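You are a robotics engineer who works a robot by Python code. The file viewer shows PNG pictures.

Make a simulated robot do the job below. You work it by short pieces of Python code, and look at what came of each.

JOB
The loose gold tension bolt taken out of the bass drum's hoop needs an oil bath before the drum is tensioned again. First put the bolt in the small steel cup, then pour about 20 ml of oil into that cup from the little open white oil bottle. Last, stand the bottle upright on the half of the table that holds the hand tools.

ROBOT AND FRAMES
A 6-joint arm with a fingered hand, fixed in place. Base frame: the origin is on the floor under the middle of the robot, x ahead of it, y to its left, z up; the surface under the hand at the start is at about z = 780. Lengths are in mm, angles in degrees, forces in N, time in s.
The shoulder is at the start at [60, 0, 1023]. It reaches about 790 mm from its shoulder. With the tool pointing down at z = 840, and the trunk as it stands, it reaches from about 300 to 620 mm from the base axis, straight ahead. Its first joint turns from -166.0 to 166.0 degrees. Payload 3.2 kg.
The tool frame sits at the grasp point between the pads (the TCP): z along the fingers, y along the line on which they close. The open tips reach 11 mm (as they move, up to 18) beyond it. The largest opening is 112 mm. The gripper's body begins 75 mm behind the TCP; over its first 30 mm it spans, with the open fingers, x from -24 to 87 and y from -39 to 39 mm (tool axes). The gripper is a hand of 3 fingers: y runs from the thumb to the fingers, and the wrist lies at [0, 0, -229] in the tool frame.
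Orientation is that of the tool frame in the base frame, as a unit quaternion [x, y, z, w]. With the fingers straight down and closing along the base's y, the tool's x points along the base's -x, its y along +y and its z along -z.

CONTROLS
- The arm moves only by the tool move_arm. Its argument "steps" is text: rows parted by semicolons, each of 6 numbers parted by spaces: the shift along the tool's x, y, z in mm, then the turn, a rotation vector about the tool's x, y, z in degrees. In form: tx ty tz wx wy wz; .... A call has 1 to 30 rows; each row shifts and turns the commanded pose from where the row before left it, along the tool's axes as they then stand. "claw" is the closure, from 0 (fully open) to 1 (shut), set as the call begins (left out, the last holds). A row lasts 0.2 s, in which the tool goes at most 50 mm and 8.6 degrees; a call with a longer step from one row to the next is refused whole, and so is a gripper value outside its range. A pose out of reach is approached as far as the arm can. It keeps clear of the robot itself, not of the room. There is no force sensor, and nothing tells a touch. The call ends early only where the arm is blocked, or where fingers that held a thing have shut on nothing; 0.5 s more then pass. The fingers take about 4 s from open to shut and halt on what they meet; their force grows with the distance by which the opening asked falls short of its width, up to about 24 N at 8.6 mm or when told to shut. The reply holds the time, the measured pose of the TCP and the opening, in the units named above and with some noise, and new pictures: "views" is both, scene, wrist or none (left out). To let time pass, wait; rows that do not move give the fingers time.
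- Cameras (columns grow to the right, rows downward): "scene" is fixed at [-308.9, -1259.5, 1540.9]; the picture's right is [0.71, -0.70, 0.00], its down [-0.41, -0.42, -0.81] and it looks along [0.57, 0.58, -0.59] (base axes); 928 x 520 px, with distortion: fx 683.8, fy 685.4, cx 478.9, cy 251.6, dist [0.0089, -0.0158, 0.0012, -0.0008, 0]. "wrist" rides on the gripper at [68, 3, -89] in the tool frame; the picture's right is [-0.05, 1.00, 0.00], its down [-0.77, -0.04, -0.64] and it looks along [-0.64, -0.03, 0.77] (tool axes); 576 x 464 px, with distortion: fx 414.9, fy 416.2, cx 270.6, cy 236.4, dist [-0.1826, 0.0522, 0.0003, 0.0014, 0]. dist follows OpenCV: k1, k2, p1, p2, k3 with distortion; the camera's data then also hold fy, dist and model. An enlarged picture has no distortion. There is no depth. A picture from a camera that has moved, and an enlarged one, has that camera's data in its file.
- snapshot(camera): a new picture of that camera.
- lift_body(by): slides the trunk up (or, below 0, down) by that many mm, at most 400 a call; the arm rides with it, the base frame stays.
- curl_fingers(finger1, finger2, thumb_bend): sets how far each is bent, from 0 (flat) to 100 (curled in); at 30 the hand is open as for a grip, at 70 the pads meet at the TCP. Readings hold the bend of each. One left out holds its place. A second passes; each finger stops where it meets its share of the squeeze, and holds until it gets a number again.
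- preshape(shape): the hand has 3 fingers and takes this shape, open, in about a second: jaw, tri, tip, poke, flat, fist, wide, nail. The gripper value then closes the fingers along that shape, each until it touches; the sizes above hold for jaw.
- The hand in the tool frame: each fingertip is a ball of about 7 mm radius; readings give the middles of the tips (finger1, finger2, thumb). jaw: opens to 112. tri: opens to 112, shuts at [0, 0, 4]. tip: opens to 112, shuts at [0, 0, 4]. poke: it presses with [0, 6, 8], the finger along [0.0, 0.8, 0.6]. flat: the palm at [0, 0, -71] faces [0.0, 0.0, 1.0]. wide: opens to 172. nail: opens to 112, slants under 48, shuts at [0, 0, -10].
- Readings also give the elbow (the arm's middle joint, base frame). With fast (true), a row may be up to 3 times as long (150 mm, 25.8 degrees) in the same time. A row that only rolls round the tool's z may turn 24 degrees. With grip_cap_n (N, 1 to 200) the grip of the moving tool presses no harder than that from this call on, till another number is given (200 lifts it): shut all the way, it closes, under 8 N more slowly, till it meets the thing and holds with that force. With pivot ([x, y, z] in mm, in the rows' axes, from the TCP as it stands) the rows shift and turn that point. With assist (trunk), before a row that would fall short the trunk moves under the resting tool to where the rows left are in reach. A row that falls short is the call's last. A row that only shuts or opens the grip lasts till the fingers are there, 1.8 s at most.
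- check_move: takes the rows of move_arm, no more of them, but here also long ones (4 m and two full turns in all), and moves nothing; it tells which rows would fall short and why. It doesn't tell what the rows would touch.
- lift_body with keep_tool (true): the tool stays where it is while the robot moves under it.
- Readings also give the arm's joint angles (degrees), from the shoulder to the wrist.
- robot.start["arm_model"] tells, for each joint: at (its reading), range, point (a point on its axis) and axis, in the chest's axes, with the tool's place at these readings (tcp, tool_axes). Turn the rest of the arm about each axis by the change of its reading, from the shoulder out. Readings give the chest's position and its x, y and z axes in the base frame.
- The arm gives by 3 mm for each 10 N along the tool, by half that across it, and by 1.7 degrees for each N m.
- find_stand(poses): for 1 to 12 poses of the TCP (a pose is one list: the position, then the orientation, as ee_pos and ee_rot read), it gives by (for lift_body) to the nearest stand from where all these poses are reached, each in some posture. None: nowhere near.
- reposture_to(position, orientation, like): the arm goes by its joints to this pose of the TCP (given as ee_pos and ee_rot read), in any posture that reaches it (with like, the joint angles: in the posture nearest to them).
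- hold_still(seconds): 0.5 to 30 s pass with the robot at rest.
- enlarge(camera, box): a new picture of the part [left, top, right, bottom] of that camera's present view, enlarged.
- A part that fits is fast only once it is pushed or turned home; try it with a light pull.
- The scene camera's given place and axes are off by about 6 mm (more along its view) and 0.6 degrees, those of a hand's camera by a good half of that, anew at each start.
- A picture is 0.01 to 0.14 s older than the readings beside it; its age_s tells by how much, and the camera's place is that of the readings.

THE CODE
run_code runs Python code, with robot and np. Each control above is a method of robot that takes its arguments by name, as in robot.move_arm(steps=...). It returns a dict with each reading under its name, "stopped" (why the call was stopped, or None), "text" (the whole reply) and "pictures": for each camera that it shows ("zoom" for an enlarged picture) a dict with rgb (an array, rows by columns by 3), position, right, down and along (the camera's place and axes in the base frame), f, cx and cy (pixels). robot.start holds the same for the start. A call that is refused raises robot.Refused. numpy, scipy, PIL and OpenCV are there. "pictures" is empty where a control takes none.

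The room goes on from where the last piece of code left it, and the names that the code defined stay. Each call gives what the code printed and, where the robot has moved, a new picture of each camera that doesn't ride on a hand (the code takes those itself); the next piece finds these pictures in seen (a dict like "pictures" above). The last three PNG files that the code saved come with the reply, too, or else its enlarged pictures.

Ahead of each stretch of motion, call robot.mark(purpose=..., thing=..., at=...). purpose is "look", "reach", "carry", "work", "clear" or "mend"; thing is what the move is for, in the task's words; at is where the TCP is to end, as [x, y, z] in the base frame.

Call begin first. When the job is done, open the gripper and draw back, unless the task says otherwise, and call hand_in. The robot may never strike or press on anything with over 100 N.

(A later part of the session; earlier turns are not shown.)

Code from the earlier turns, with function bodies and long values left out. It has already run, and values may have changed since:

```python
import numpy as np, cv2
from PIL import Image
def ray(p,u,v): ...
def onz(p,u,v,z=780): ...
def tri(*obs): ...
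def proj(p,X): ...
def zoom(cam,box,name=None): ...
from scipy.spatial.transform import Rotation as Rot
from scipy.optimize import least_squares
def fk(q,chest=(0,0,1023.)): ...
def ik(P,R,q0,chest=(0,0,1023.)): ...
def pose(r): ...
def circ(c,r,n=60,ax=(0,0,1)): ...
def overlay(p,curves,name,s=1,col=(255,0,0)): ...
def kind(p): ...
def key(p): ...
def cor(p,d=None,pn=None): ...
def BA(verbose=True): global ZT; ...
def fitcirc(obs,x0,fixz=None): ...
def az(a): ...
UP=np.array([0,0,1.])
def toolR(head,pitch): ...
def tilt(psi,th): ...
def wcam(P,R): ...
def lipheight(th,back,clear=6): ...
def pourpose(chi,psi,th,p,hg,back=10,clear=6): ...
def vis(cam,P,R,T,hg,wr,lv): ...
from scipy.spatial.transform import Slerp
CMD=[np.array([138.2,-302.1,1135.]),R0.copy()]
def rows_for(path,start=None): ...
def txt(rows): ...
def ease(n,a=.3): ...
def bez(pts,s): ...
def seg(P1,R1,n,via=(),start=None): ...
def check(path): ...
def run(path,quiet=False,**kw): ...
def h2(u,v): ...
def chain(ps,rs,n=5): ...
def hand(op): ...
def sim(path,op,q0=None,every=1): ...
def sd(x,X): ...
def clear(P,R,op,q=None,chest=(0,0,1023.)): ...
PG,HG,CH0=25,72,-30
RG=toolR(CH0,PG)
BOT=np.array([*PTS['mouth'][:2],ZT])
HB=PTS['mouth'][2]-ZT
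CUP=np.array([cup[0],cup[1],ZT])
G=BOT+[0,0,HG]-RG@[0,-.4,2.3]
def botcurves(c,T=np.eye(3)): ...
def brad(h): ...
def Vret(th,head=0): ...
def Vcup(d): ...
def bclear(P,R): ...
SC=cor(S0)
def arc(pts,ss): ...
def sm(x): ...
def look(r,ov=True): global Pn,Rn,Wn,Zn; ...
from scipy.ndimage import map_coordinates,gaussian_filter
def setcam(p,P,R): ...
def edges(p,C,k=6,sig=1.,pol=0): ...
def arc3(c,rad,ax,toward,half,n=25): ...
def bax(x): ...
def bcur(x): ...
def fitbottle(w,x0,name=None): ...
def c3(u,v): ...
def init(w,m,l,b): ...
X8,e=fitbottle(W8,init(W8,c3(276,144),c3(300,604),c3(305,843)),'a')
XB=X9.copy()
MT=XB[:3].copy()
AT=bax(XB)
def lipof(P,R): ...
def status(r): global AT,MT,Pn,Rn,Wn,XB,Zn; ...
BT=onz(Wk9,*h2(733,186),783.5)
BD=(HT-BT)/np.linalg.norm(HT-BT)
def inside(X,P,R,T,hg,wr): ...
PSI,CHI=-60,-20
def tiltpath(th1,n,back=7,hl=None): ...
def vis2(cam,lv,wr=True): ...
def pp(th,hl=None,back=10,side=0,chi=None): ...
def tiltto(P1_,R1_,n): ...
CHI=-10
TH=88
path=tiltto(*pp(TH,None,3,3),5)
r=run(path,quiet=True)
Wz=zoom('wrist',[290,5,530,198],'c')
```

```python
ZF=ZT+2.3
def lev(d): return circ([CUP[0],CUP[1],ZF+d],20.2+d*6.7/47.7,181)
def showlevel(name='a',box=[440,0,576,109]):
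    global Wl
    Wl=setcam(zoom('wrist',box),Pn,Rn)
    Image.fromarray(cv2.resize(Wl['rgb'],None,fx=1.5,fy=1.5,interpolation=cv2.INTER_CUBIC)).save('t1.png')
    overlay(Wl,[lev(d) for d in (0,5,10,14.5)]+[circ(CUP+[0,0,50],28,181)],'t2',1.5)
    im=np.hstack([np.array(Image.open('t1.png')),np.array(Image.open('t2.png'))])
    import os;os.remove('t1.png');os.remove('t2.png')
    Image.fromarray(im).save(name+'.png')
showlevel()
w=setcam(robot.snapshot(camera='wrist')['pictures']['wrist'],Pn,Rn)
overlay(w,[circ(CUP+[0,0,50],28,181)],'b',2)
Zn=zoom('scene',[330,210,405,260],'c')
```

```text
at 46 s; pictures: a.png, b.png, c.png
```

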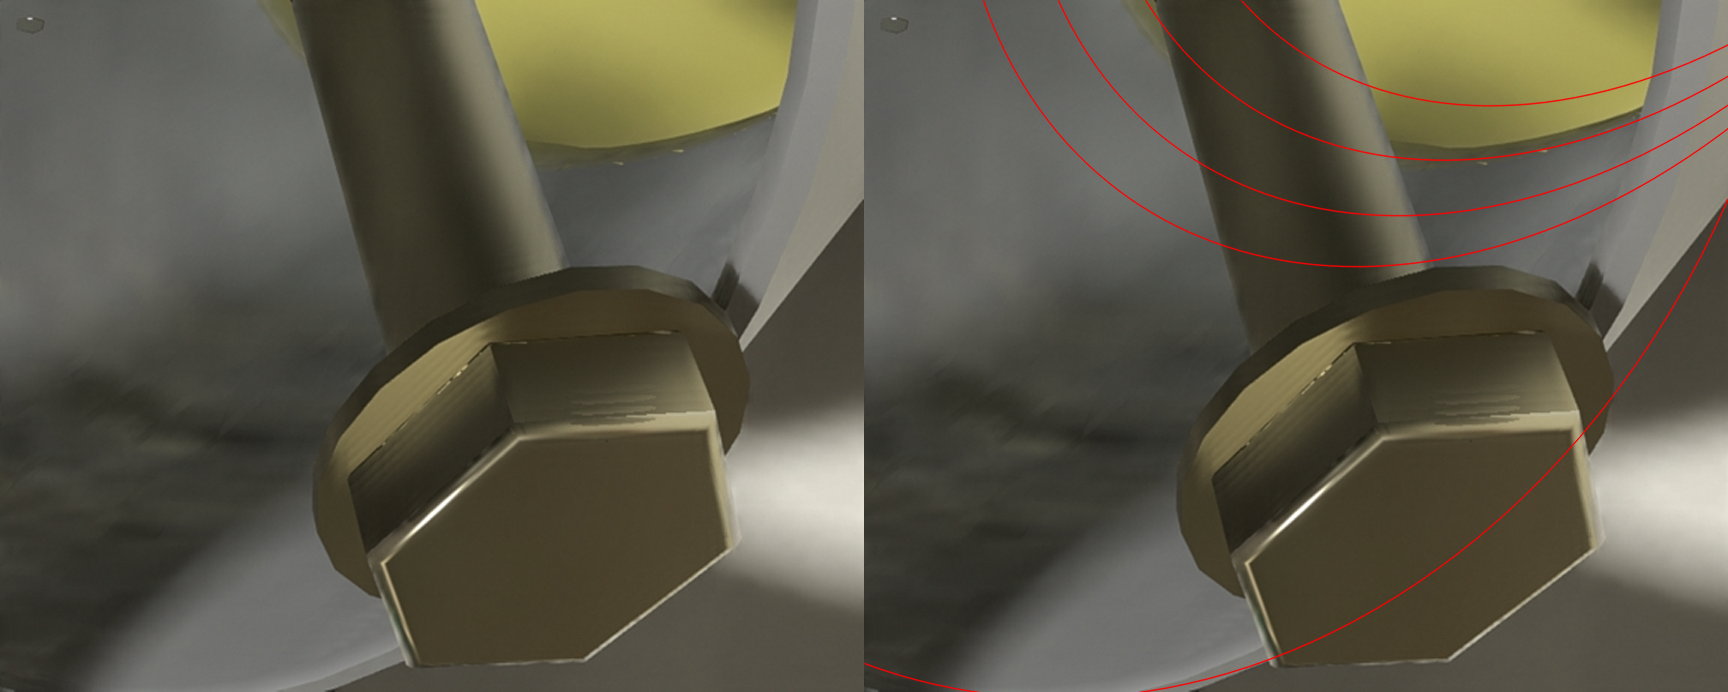

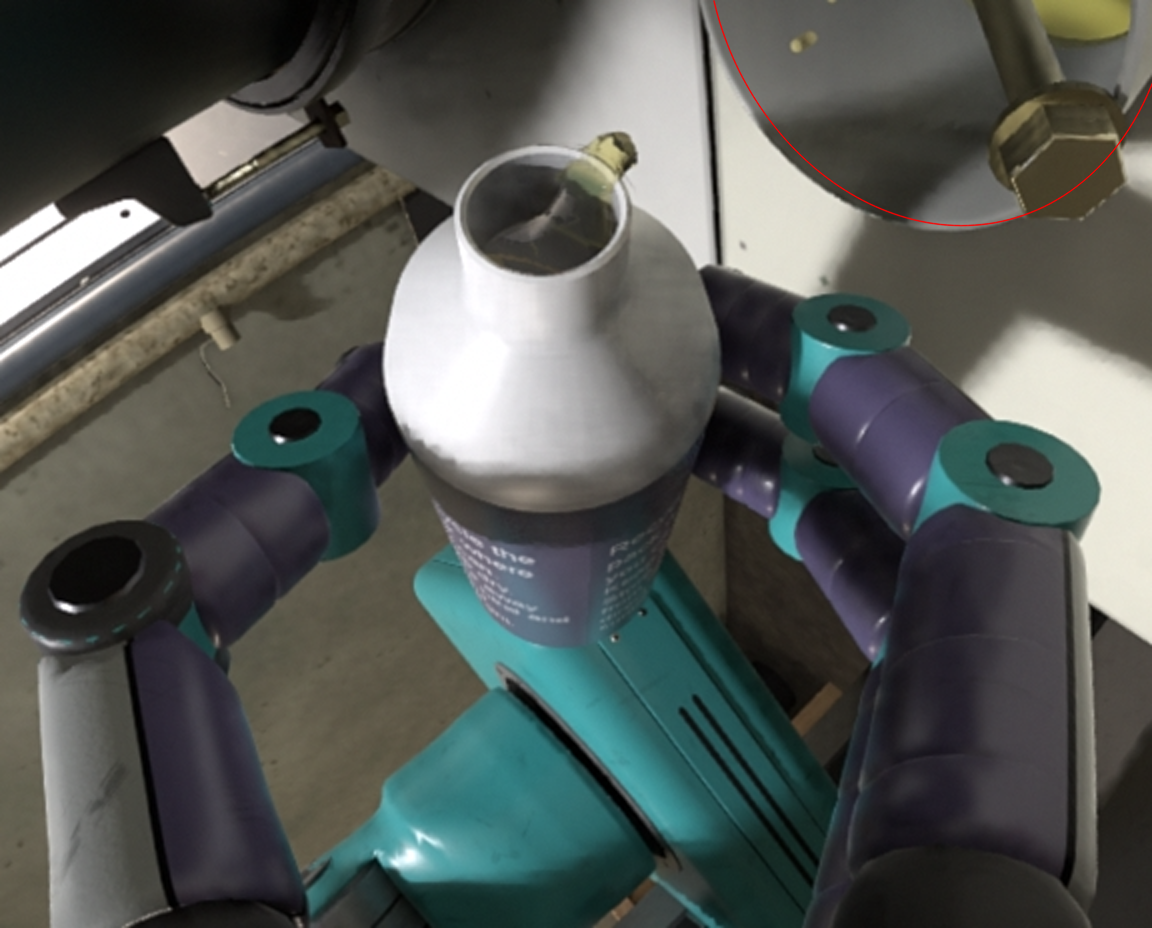

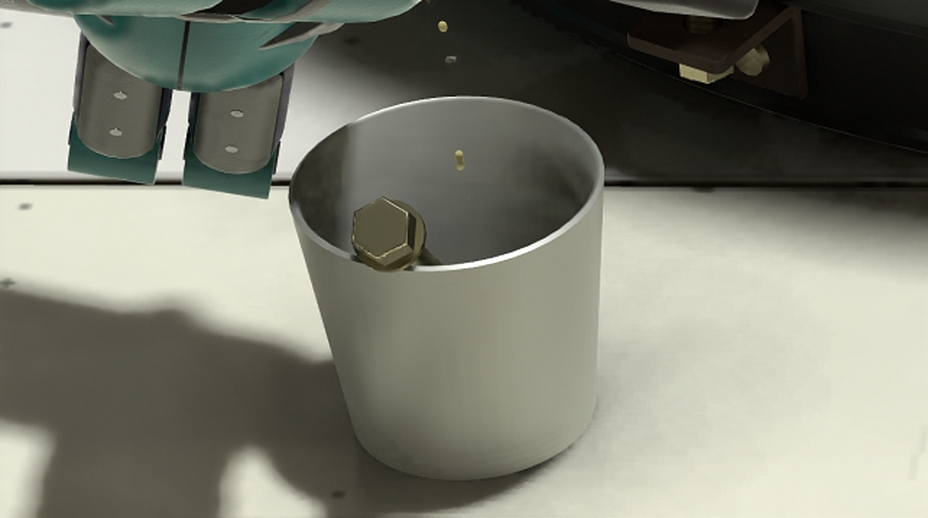

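```python
A_w0,A_w,A_l,A_P,A_R=Wn,w,Wl,Pn.copy(),Rn.copy()
def h15(u,v): return ((u+.5)/1.5-.5,(v+.5)/1.5-.5)
def shifted(p,t):
    q=dict(p);q['position']=p['position']+t;return q
def rad(p,u,v,z): return np.linalg.norm(onz(p,u,v,z)[:2]-CUP[:2])
def fitcam(obs,head=None):
    def f(t):
        o=[rad(shifted(p,t),u,v,ZT+50)-R_ for p,u,v,R_ in obs]+list(t*.1)
        return o
    s=least_squares(f,np.zeros(3));return s.x,s.fun
def depth(p,u,v):
    ds=np.linspace(-8,30,153);o,d=ray(p,u,v)
    X=o+np.outer((ZF+ds-o[2])/d[2],d);g=np.linalg.norm(X[:,:2]-CUP[:2],axis=1)-(20.2+ds*6.7/47.7)
    i=np.where((g[:-1]>0)&(g[1:]<=0))[0]
    return round(float(ds[i[0]]+.25*g[i[0]]/(g[i[0]]-g[i[0]+1])),1) if len(i) else None
obs=[(A_w,*h2(u,v),28) for u,v in [(700,0),(712,42),(748,112),(800,170),(870,215),(950,232),(1010,223)]]+[(A_l,*h15(u,v),28) for u,v in [(742,345),(775,230),(812,80),(822,0),(400,660)]]
tA,e=fitcam(obs);print(tA,e)
print('floor',[depth(shifted(A_w0,tA),*h2(u,v)) for u,v in [(1048,30),(1085,35),(1128,26)]])
print('level',[depth(shifted(A_l,tA),*h15(u,v)) for u,v in [(618,163),(680,151),(740,127),(770,114),(258,0),(303,58)]])
TH=91.5
path=tiltto(*pp(TH,36,3,3),5)
print(np.min([bclear(P,R) for P,R in path],0),np.min([clear(P,R,35) for P,R in path],0))
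r=run(path,quiet=True)
status(r)
showlevel('c')
```

```text
[-0.  -2.8  0.1] [ 0.2  0.1 -0.1 -0.4 -0.2  0.1  0.4  0.5 -0.1 -0.3 -0.4  0.  -0.  -0.3
  0. ]
floor [-1.0, -0.7, -0.8]
level [2.9, 3.1, 2.7, 2.8, 2.9, 2.7]
[ 23.7  10.4  71.1 153.3  60.1] [54.1  4.6 80.7 51.5]
t 49.0 stopped None open 33.1 err [1.4 0.1 0.6] [0.03, -0.1, -0.09]
grip [ 34.9  -0.1 -18.8   3.5   0.1] 0.25 tilt 89.3 az -63 keeps 30.4 ml lip [ 1.6  4.  35.7]
at 51 s; pictures: scene, a.png, b.png, c.png
```

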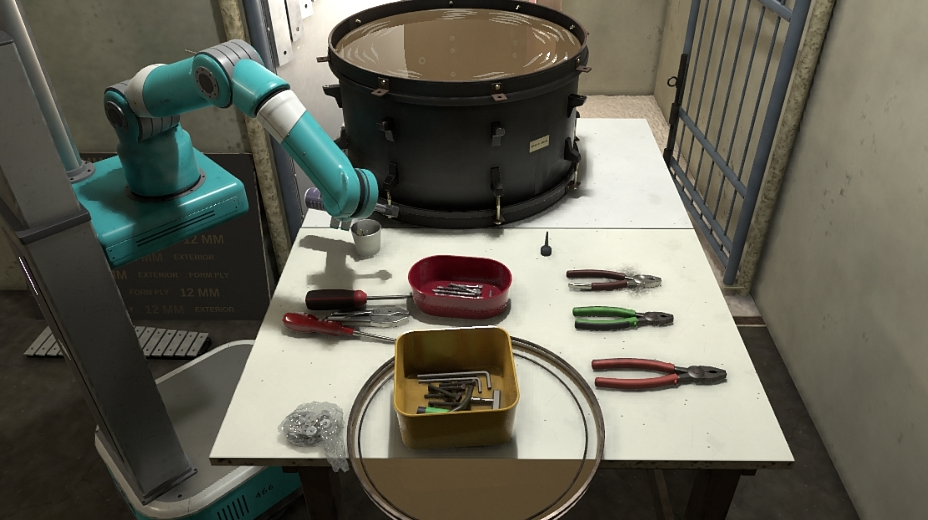

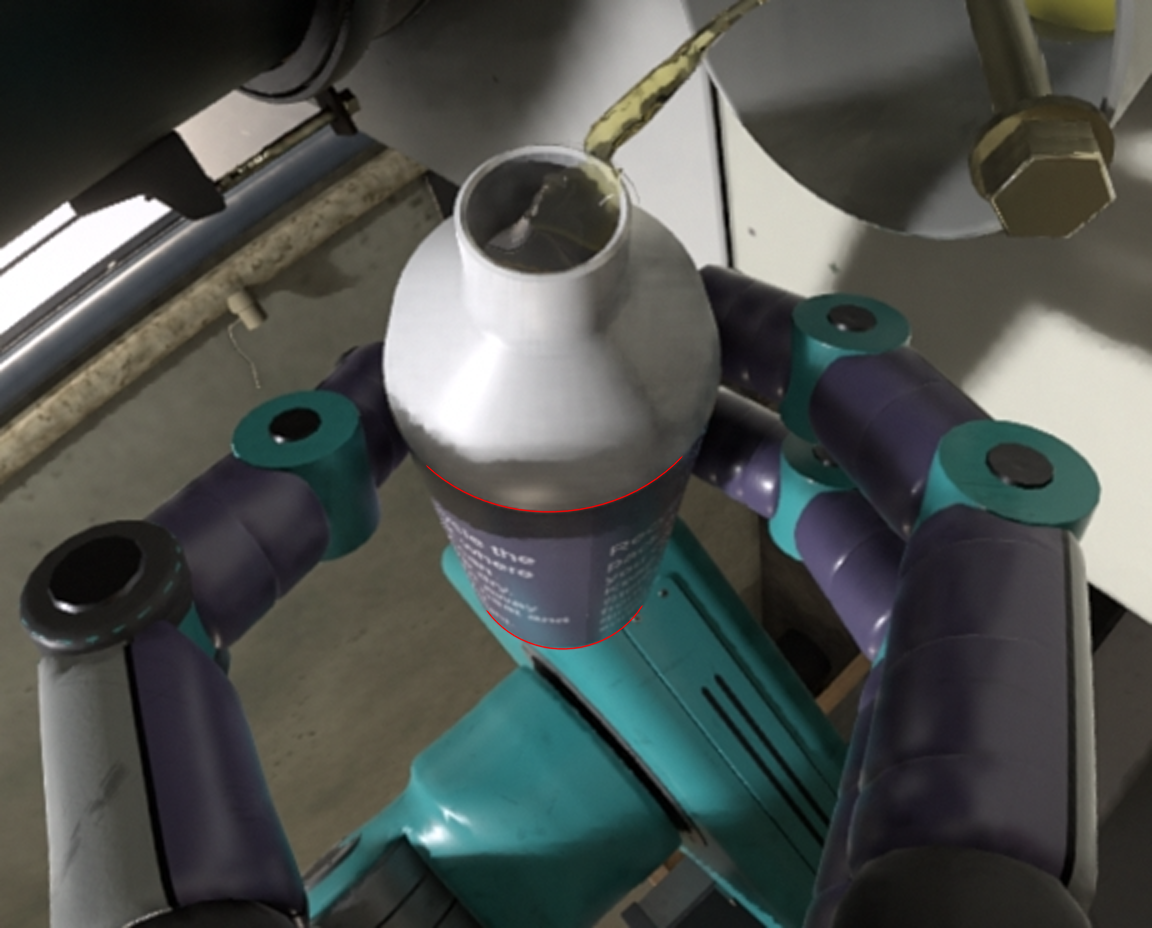

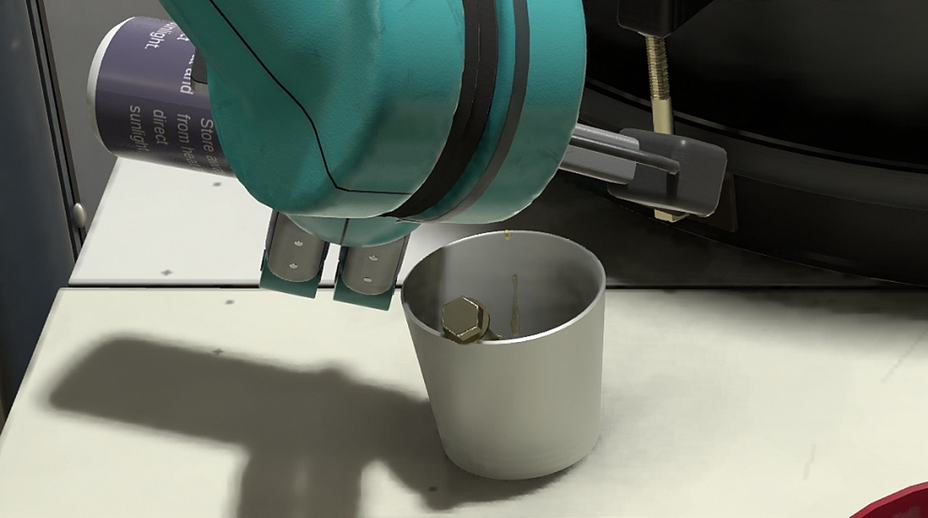

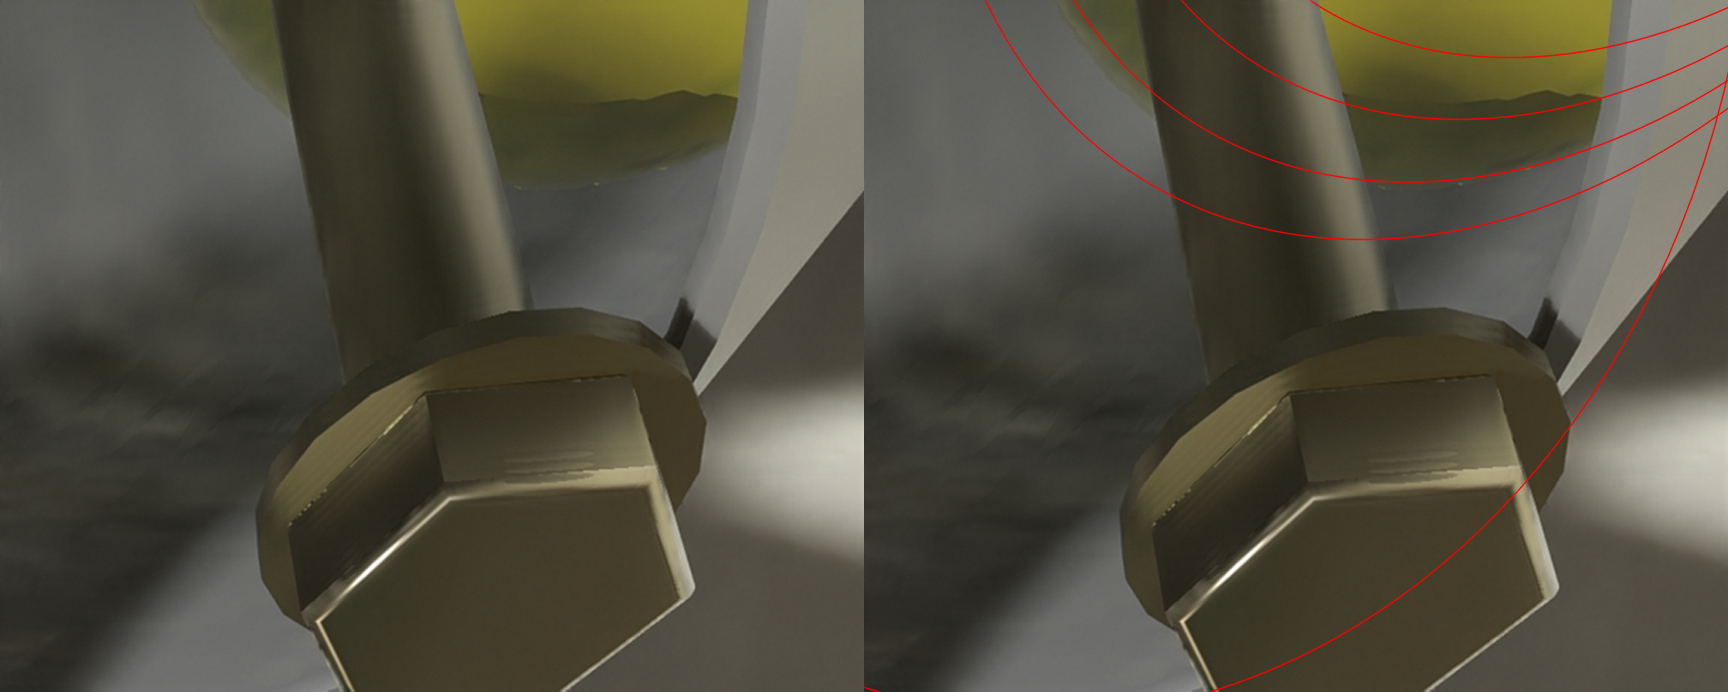

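```python
obs=[(Wn,*h2(u,v),28) for u,v in [(683,0),(702,52),(740,122),(790,178),(860,220),(940,239),(1000,234)]]+[(Wl,*h15(u,v),28) for u,v in [(697,392),(745,245),(785,90),(805,0)]]
tB,e=fitcam(obs);print(tB,e)
print('manual',[depth(shifted(Wl,tB),*h15(u,v)) for u,v in [(520,187),(598,184),(660,169),(715,149),(190,0),(285,116)]])
def autolevel(p):
    im=gaussian_filter(p['rgb'].astype(float),(1,1,0));y=(im[...,0]+im[...,1])/2-im[...,2];ds=[]
    for u in range(380,455,12):
        m=y[:200,u]>8;v=int(np.argmin(m)) if not m.all() else 200
        d=depth(shifted(p,tB),u,v)
        if d is not None: ds.append(d)
    return float(np.median(ds))
def ml(d): return Vcup(d)+.75
print('auto',autolevel(Wl))
for i in range(2):
    p=setcam(zoom('wrist',[440,0,576,109]),Pn,Rn);d=autolevel(p);print(d,round(ml(d),1))
    if i==0: print(robot.hold_still(seconds=.5)['t'])
overlay(shifted(p,tB),[lev(10),lev(14),circ(CUP+[0,0,50],28,181)],'a',1.5)
Zn=zoom('scene',[330,210,405,260],'b')
```

```text
[ 0.4 -2.3 -0.2] [ 0.1 -0.2  0.1  0.3 -0.3 -0.2  0.3  0.2 -0.2 -0.2  0.1  0.  -0.2 -0. ]
manual [7.7, 7.9, 7.7, 7.5, 8.3, 8.4]
auto 7.9
10.9 15.8
55.8
10.6 15.4
at 56 s; pictures: scene, a.png, b.png
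```

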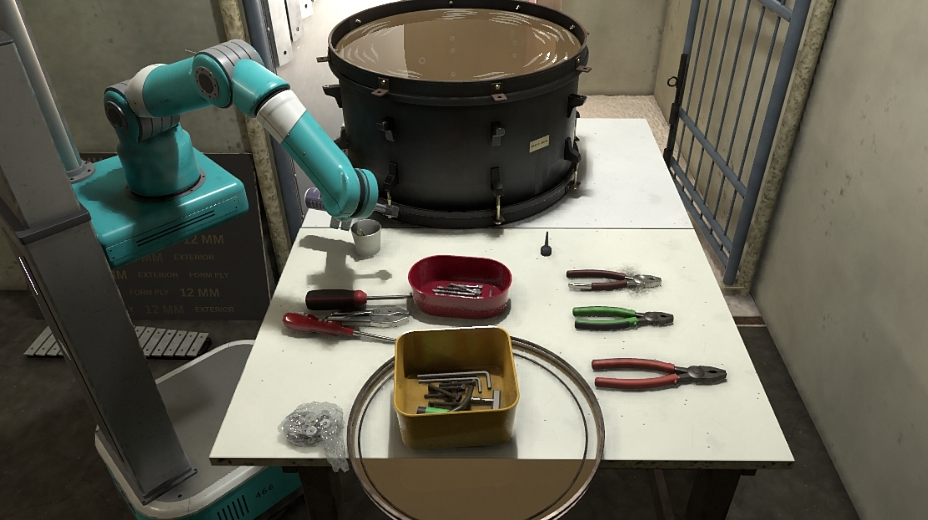

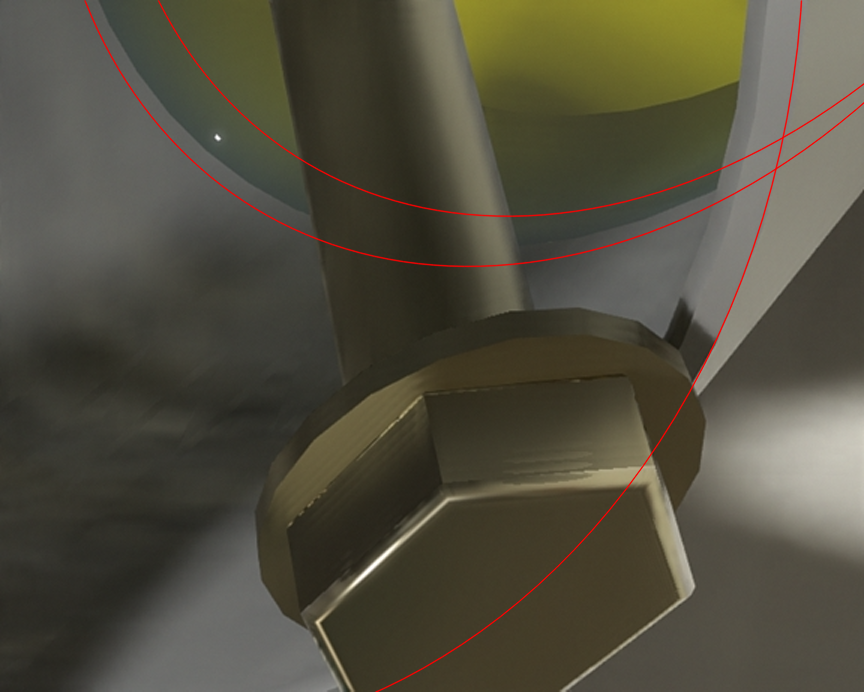

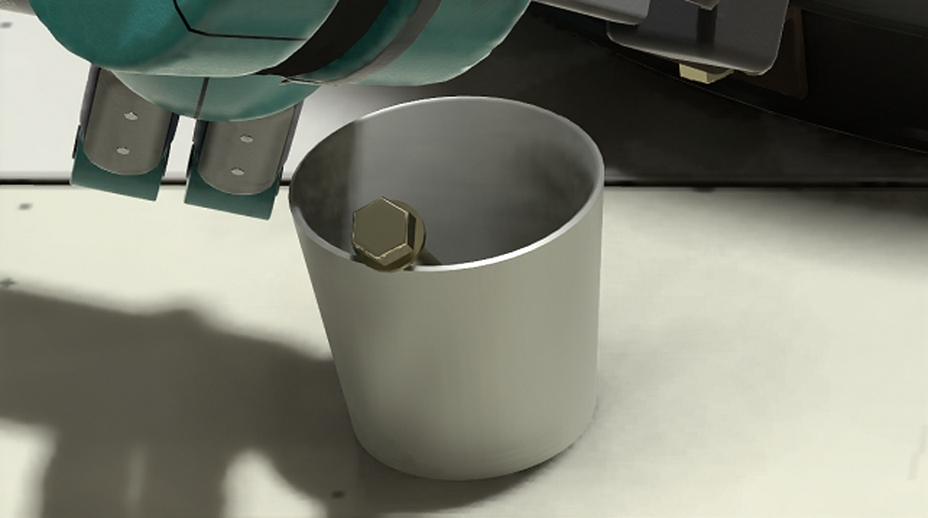

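```python
ds=[depth(shifted(p,tB),*h15(u,v)) for u,v in [(530,243),(600,232),(660,212),(715,190),(100,0),(150,85),(220,160),(305,213)]];print(ds,ml(np.mean(ds)))
TH=92.1
L=lipof(*CMD);R_=tilt(PSI,TH)@toolR(CHI,PG)
r=run(tiltto(L-lipof(np.zeros(3),R_),R_,2),quiet=True)
robot.hold_still(seconds=1.5)
status(r)
Wl=setcam(zoom('wrist',[420,0,576,125]),Pn,Rn)
overlay(shifted(Wl,tB),[lev(10),circ(CUP+[0,0,50],28,181)],'c',1.5)
```

```text
[12.4, 12.5, 12.2, 12.3, 13.1, 13.0, 12.9, 12.8] 18.424755762668287
t 56.2 stopped None open 33.1 err [-0.1 -0.8 -1.2] [-0.3, -0.02, -0.16]
grip [ 34.9  -0.1 -18.7   3.4   0.1] 0.2 tilt 89.7 az -63 keeps 29.1 ml lip [ 1.4  4.5 35.7]
at 60 s; pictures: scene, a.png, b.png, c.png
```

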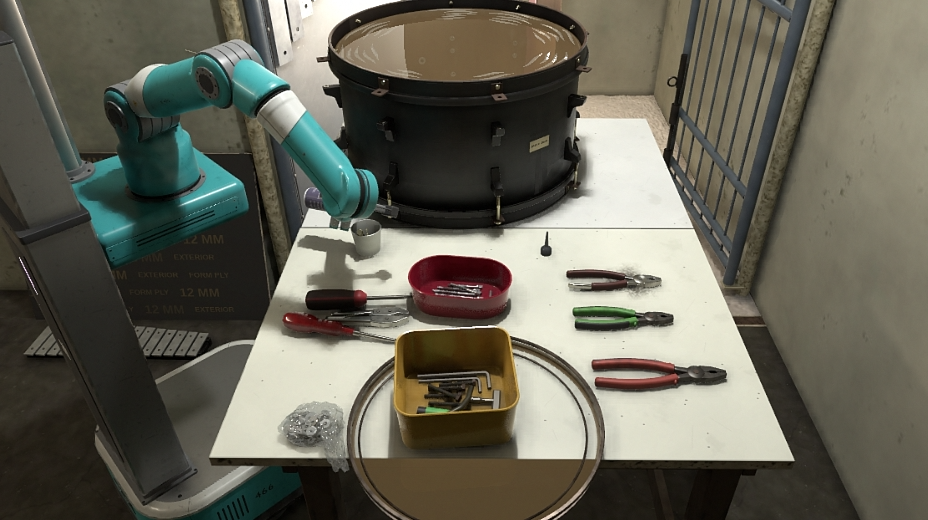

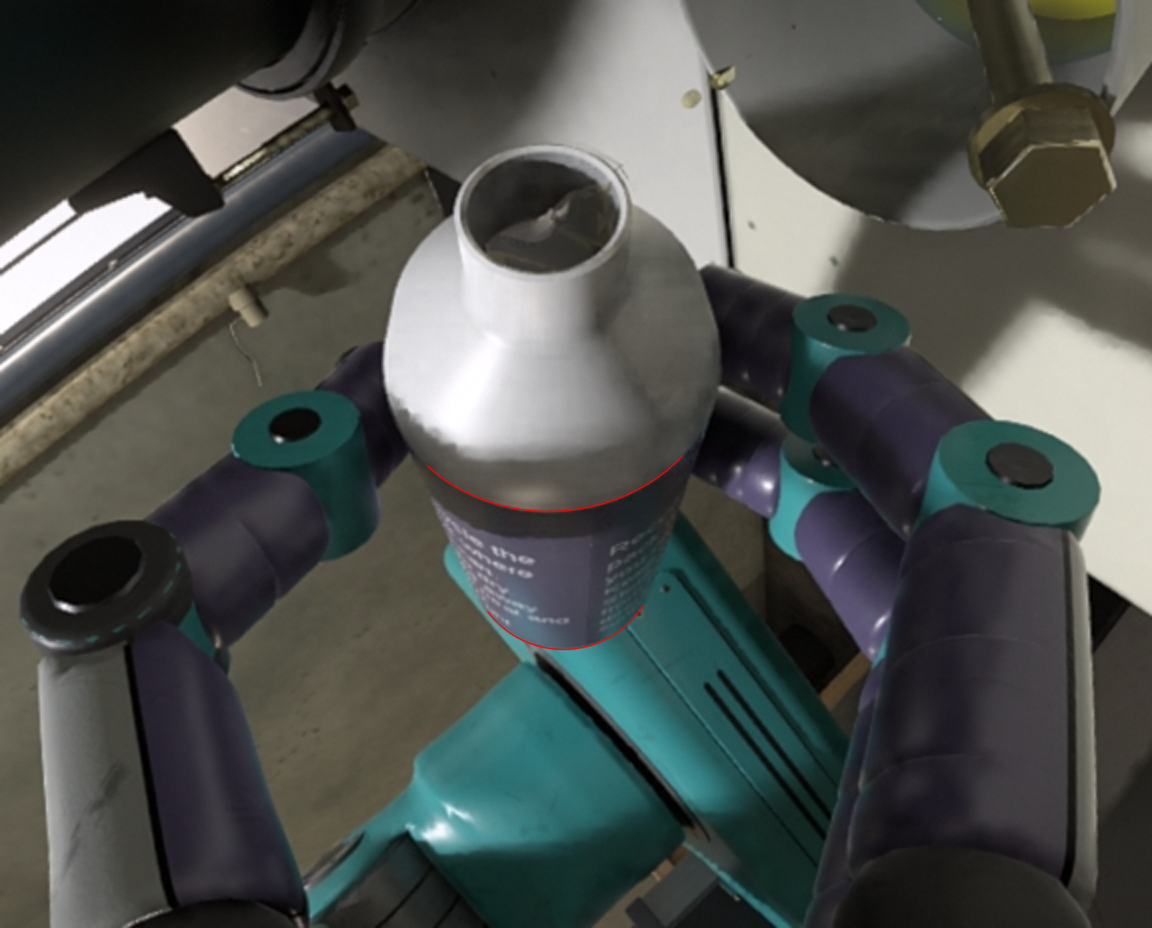

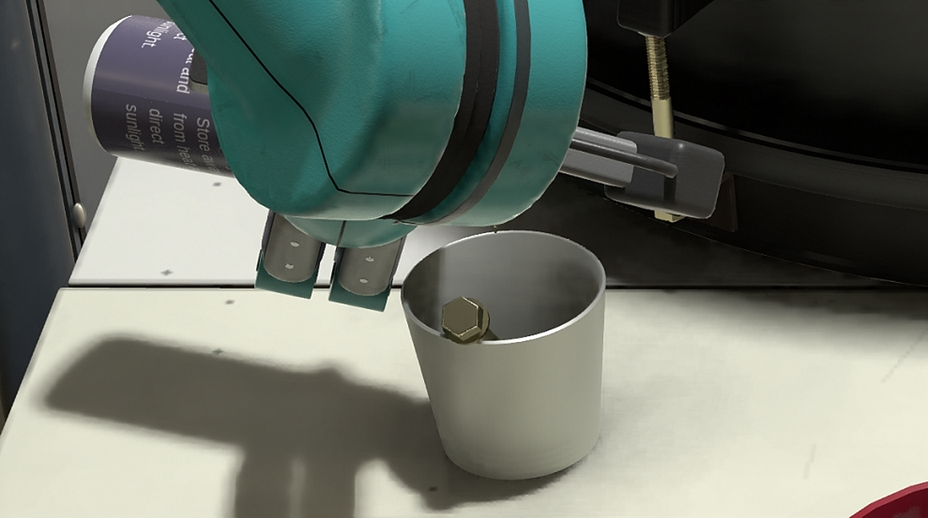

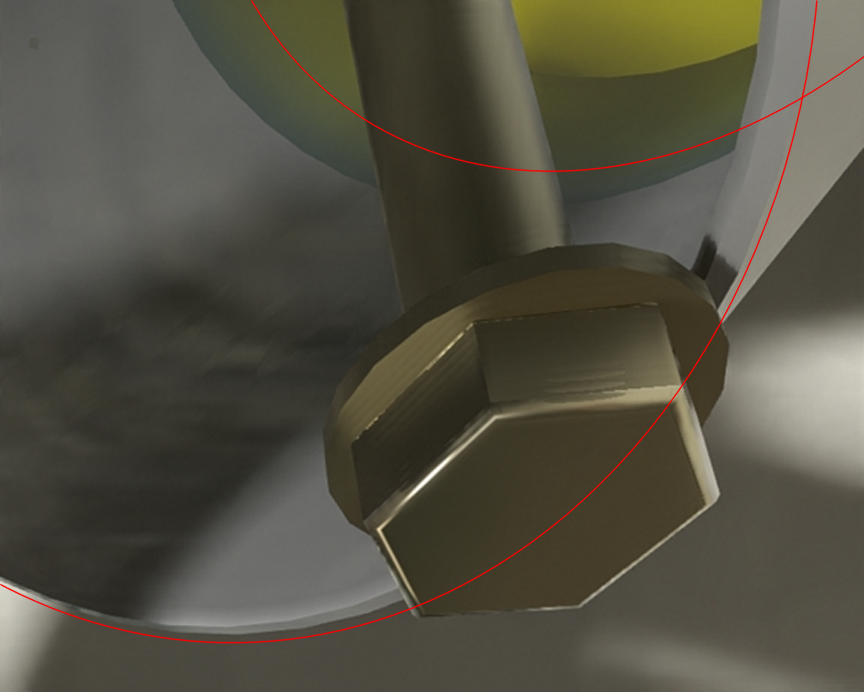

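```python
obs=[(Wn,*h2(u,v),28) for u,v in [(680,0),(702,56),(740,122),(790,172),(860,212),(940,230),(1000,224)]]+[(Wl,*h15(u,v),28) for u,v in [(0,580),(110,622),(230,634),(320,626),(405,603),(718,310),(760,200),(795,70),(806,0)]]
tC,e=fitcam(obs);print(tC,e)
ds=[depth(shifted(Wl,tC),*h15(u,v)) for u,v in [(570,204),(640,190),(700,166),(735,150),(173,0),(220,72),(290,142),(372,186)]];print(ds,ml(np.mean(ds)))
Wl2=setcam(zoom('wrist',[420,0,576,125]),Pn,Rn)
overlay(shifted(Wl2,tC),[lev(12),lev(16),circ(CUP+[0,0,50],28,181)],'a',1.5)
Zn=zoom('scene',[330,210,405,260],'b')
```

```text
[-0.3 -1.8 -0.9] [-0.1 -0.2  0.4  0.2 -0.3 -0.2  0.3 -0.2 -0.  -0.1  0.   0.2  0.1 -0.1
 -0.1 -0.1 -0.  -0.2 -0.1]
[14.2, 14.4, 14.3, 14.4, 14.4, 14.3, 14.3, 14.3] 20.990836642944753
at 63 s; pictures: a.png, b.png
```

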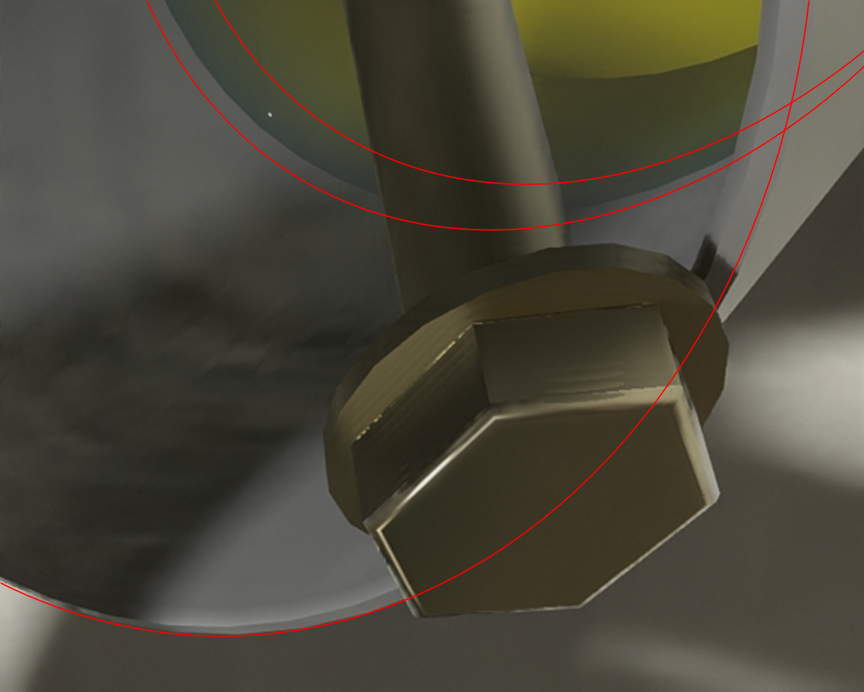

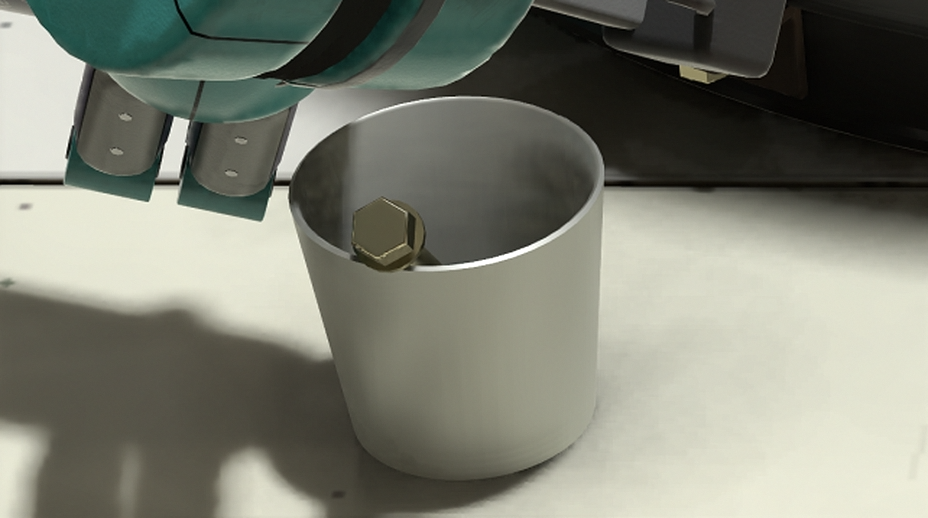

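```python
Pe,Re=pp(42,72,10,0,-20)
L0=lipof(*CMD);L1=lipof(Pe,Re);sl=Slerp([0,1],Rot.from_matrix([CMD[1],Re]));path=[]
for s in ease(11):
    R=sl(s).as_matrix();path.append((bez([L0,(L0+L1)/2+[-2,3,10],L1],s)-lipof(np.zeros(3),R),R))
for P,R in path: print(clear(P,R,35),bclear(P,R))
robot.mark(purpose='work',thing='white oil bottle, tipped back to end the pour',at=Pe.tolist())
r=run(path,quiet=True);TH=42;CHI=-20
status(r)
Wl=setcam(zoom('wrist',[295,0,495,161],'c'),Pn,Rn)
Image.fromarray(cv2.resize(Wl['rgb'],None,fx=2,fy=2,interpolation=cv2.INTER_CUBIC)).save('c.png')
```

```text
[54.5  5.6 83.2 52.8] [ 24.8  11.1  72.9 154.   60.3]
[56.6  7.5 92.6 55.2] [ 27.1  12.3  69.5 156.   61.2]
[ 59.5  10.1 105.6  58.5] [ 29.8  13.9  64.6 158.7  62. ]
[ 62.1  12.8 119.2  61.7] [ 32.1  15.   59.2 161.4  62.8]
[ 64.3  15.3 132.1  64.1] [ 32.8  15.5  53.4 163.7  63.4]
[ 66.   17.7 142.7  65. ] [ 32.7  15.5  47.9 165.8  63.9]
[ 67.3  19.9 142.5  65.8] [ 31.2  15.6  42.4 167.6  64.1]
[ 68.1  22.1 142.1  66.4] [ 28.3  15.7  37.1 168.7  64.2]
[ 68.3  22.5 141.4  66.8] [ 24.6  15.9  32.4 167.7  64.3]
[ 68.3  21.7 140.9  67.1] [ 21.3  16.1  29.4 166.8  64.2]
[ 68.2  21.4 140.7  67.1] [ 20.   16.2  28.3 166.4  64.1]
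t 65.5 stopped None open 33.1 err [-0.2 -0.8  0.3] [0.03, 0.06, 0.18]
grip [ 34.6  -0.  -18.9   3.9   0.2] 0.27 tilt 39.3 az -64 keeps 105.9 ml lip [-4.6  9.  71.7]
at 67 s; pictures: scene, a.png, b.png, c.png
```

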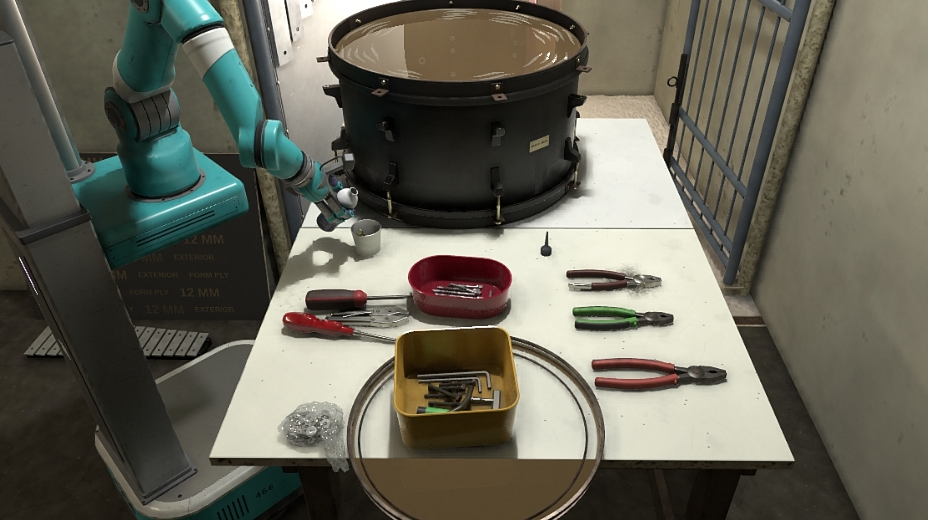

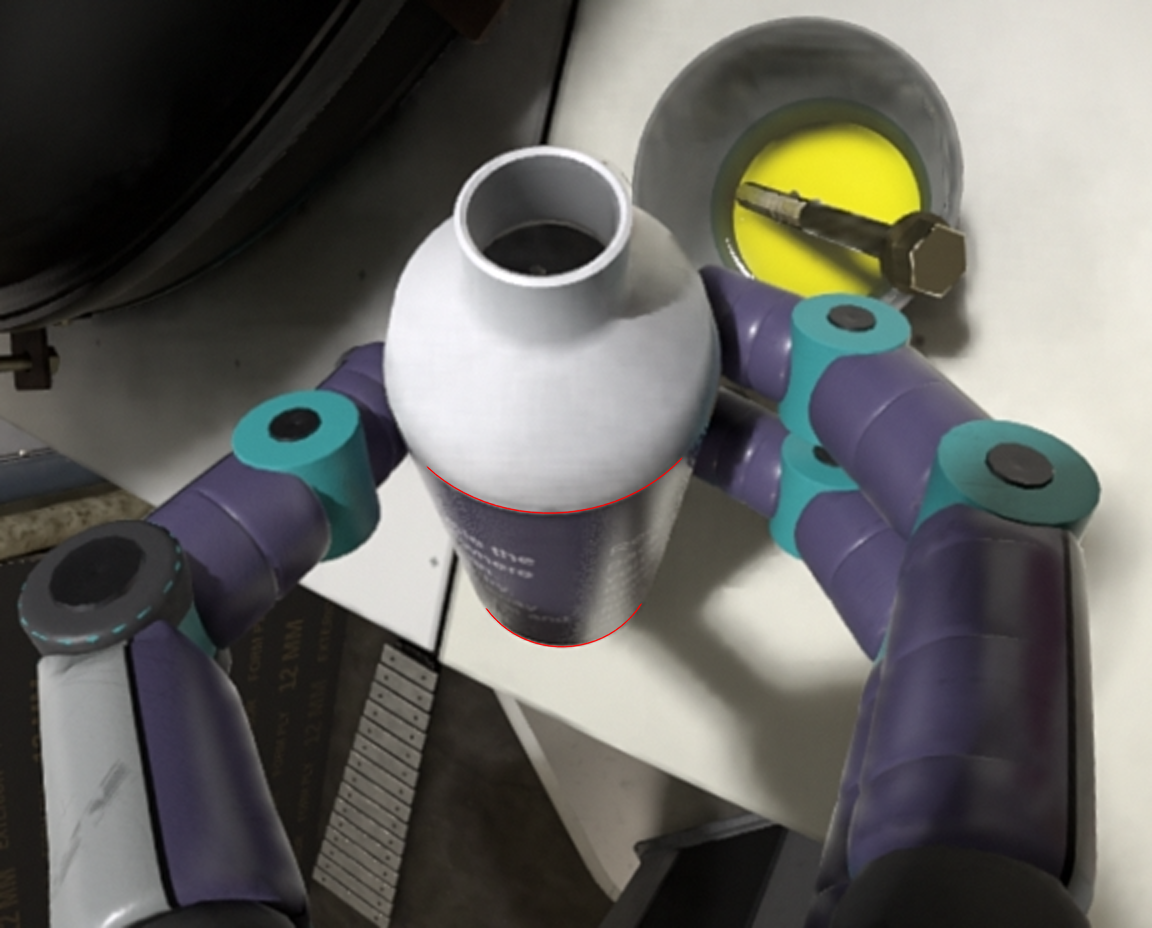

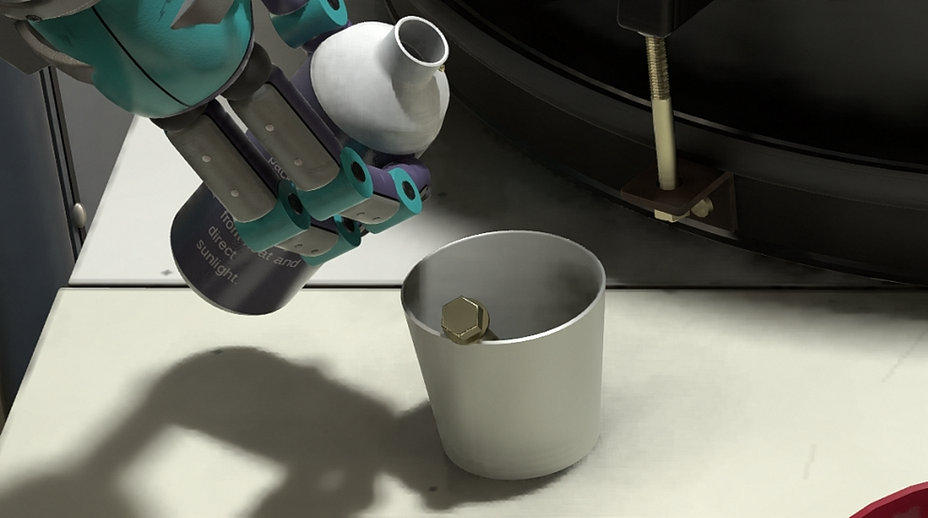

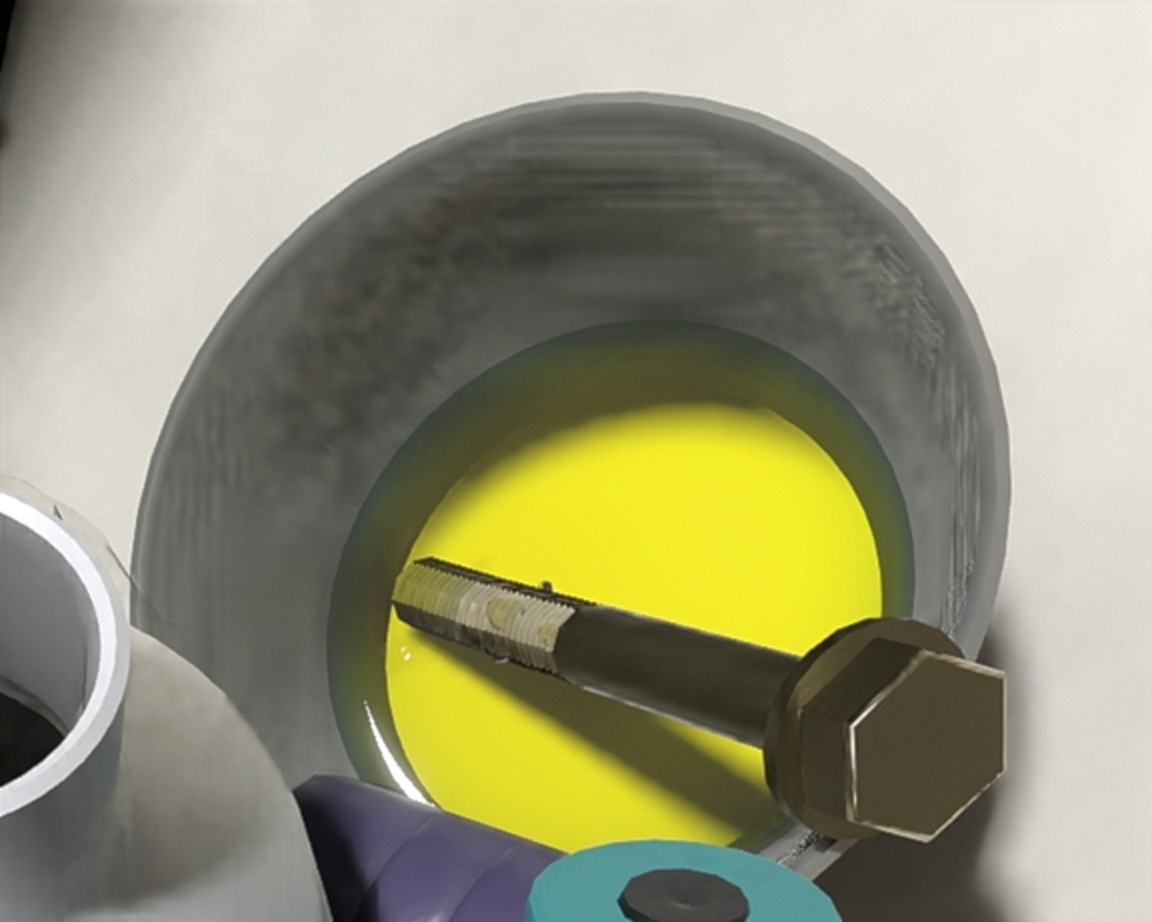

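```python
obs=[(Wl,*h2(u,v),28) for u,v in [(131,580),(150,455),(230,303),(312,214),(470,119),(635,91),(800,132),(905,206),(985,350),(1011,500),(995,620),(850,845)]]
tD,e=fitcam(obs);print(tD,e)
lv=[(327,650),(345,540),(400,441),(490,366),(580,329),(665,319),(760,339),(850,405),(900,487),(915,580),(355,775)]
ds=[depth(shifted(Wl,tD),*h2(u,v)) for u,v in lv];print(ds,ml(np.median(ds)))
XP=XB.copy();XP[3]-=.3
AP=bax(XP)
RP0=toolR(CH0,PG+XP[3]);a=RP0@AP
RP=Rot.from_rotvec(np.cross(a,UP)).as_matrix()@RP0
GP=BOT+[0,0,HB]-RP@MT
print('place',GP,'grasp',G,'grasp by the same model',BOT+[0,0,HB]-RG@X8[:3])
GP[2]+=G[2]-(BOT+[0,0,HB]-RG@X8[:3])[2]
end=GP+[0,0,5]
n=25;ss=ease(n,.35);tt=(np.arange(n)+1)/n
S_=CMD[0]
Ps=arc([S_,S_+[-8,14,65],S_+[10,-45,85],end+[-40,25,90],end+[0,0,65],end],ss)
sl=Slerp([0,1],Rot.from_matrix([toolR(-20,PG),RP]))
path=[(P,tilt(PSI,42*(1-sm(t/.67)))@sl(sm((t-.35)/.5)).as_matrix()) for P,t in zip(Ps,tt)]
print(np.min([bclear(P,R) for P,R in path],0),np.min([clear(P,R,35) for P,R in path],0),clear(GP,RP,58))
check(path)
```

```text
[-0.3 -1.  -0.8] [-0.1  0.1 -0.   0.   0.1  0.  -0.1  0.  -0.3  0.   0.3 -0.1 -0.  -0.1
 -0.1]
[15.1, 15.6, 16.1, 15.8, 15.6, 15.8, 15.9, 15.6, 16.3, 16.6, 15.6] 23.295731182863705
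place [ 407.2 -537.9  851.5] grasp [ 405.2 -537.   852.2] grasp by the same model [ 407.1 -537.6  851.8]
[21.1 18.   5.4 37.9 52.1] [35.8 23.  15.7 59.1] [37.4 86.5  7.3 54.2]
max step 18.842447838572106 3.752562681004401
every row is in reach
fingertips at the last pose, as now bent (base frame): [[404.0, -560.0, 864.0], [395.0, -557.0, 847.0], [421.0, -519.0, 856.0]]
at 67 s; pictures: scene
```

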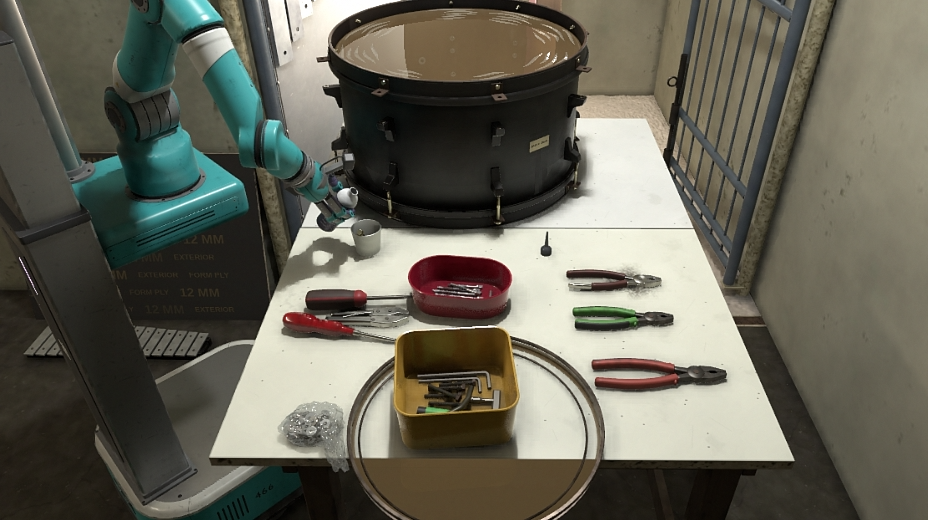

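```python
robot.mark(purpose='carry',thing='white oil bottle',at=GP.tolist())
r=run(path,quiet=True)
status(r)
a=Rn@AT;Mw=Pn+Rn@MT
print('axis',np.round(a,3).tolist(),'bottom',Mw-HB*a,ZT)
Zp=zoom('scene',[440,190,530,250])
overlay(cor(Zp),[circ(Mw+(h-HB)*a,rr,ax=a) for h,rr in ((1,19.7),(87,19.8),(HB,8))],'b')
Zq=zoom('scene',[345,215,390,245],'c')
```

```text
t 72.6 stopped None open 33.1 err [1.1 1.3 0.5] [-0.12, -0.15, 0.29]
grip [ 34.7   0.  -18.    3.1   0.3] 0.24 tilt 0.4 az -30 keeps 107.0 ml lip [ 142.9 -184.8   66.8]
axis [0.005, -0.003, 1.0] bottom [ 407.6 -537.1  784.4] 779.2587537850229
at 73 s; pictures: scene, a.png, b.png, c.png
```

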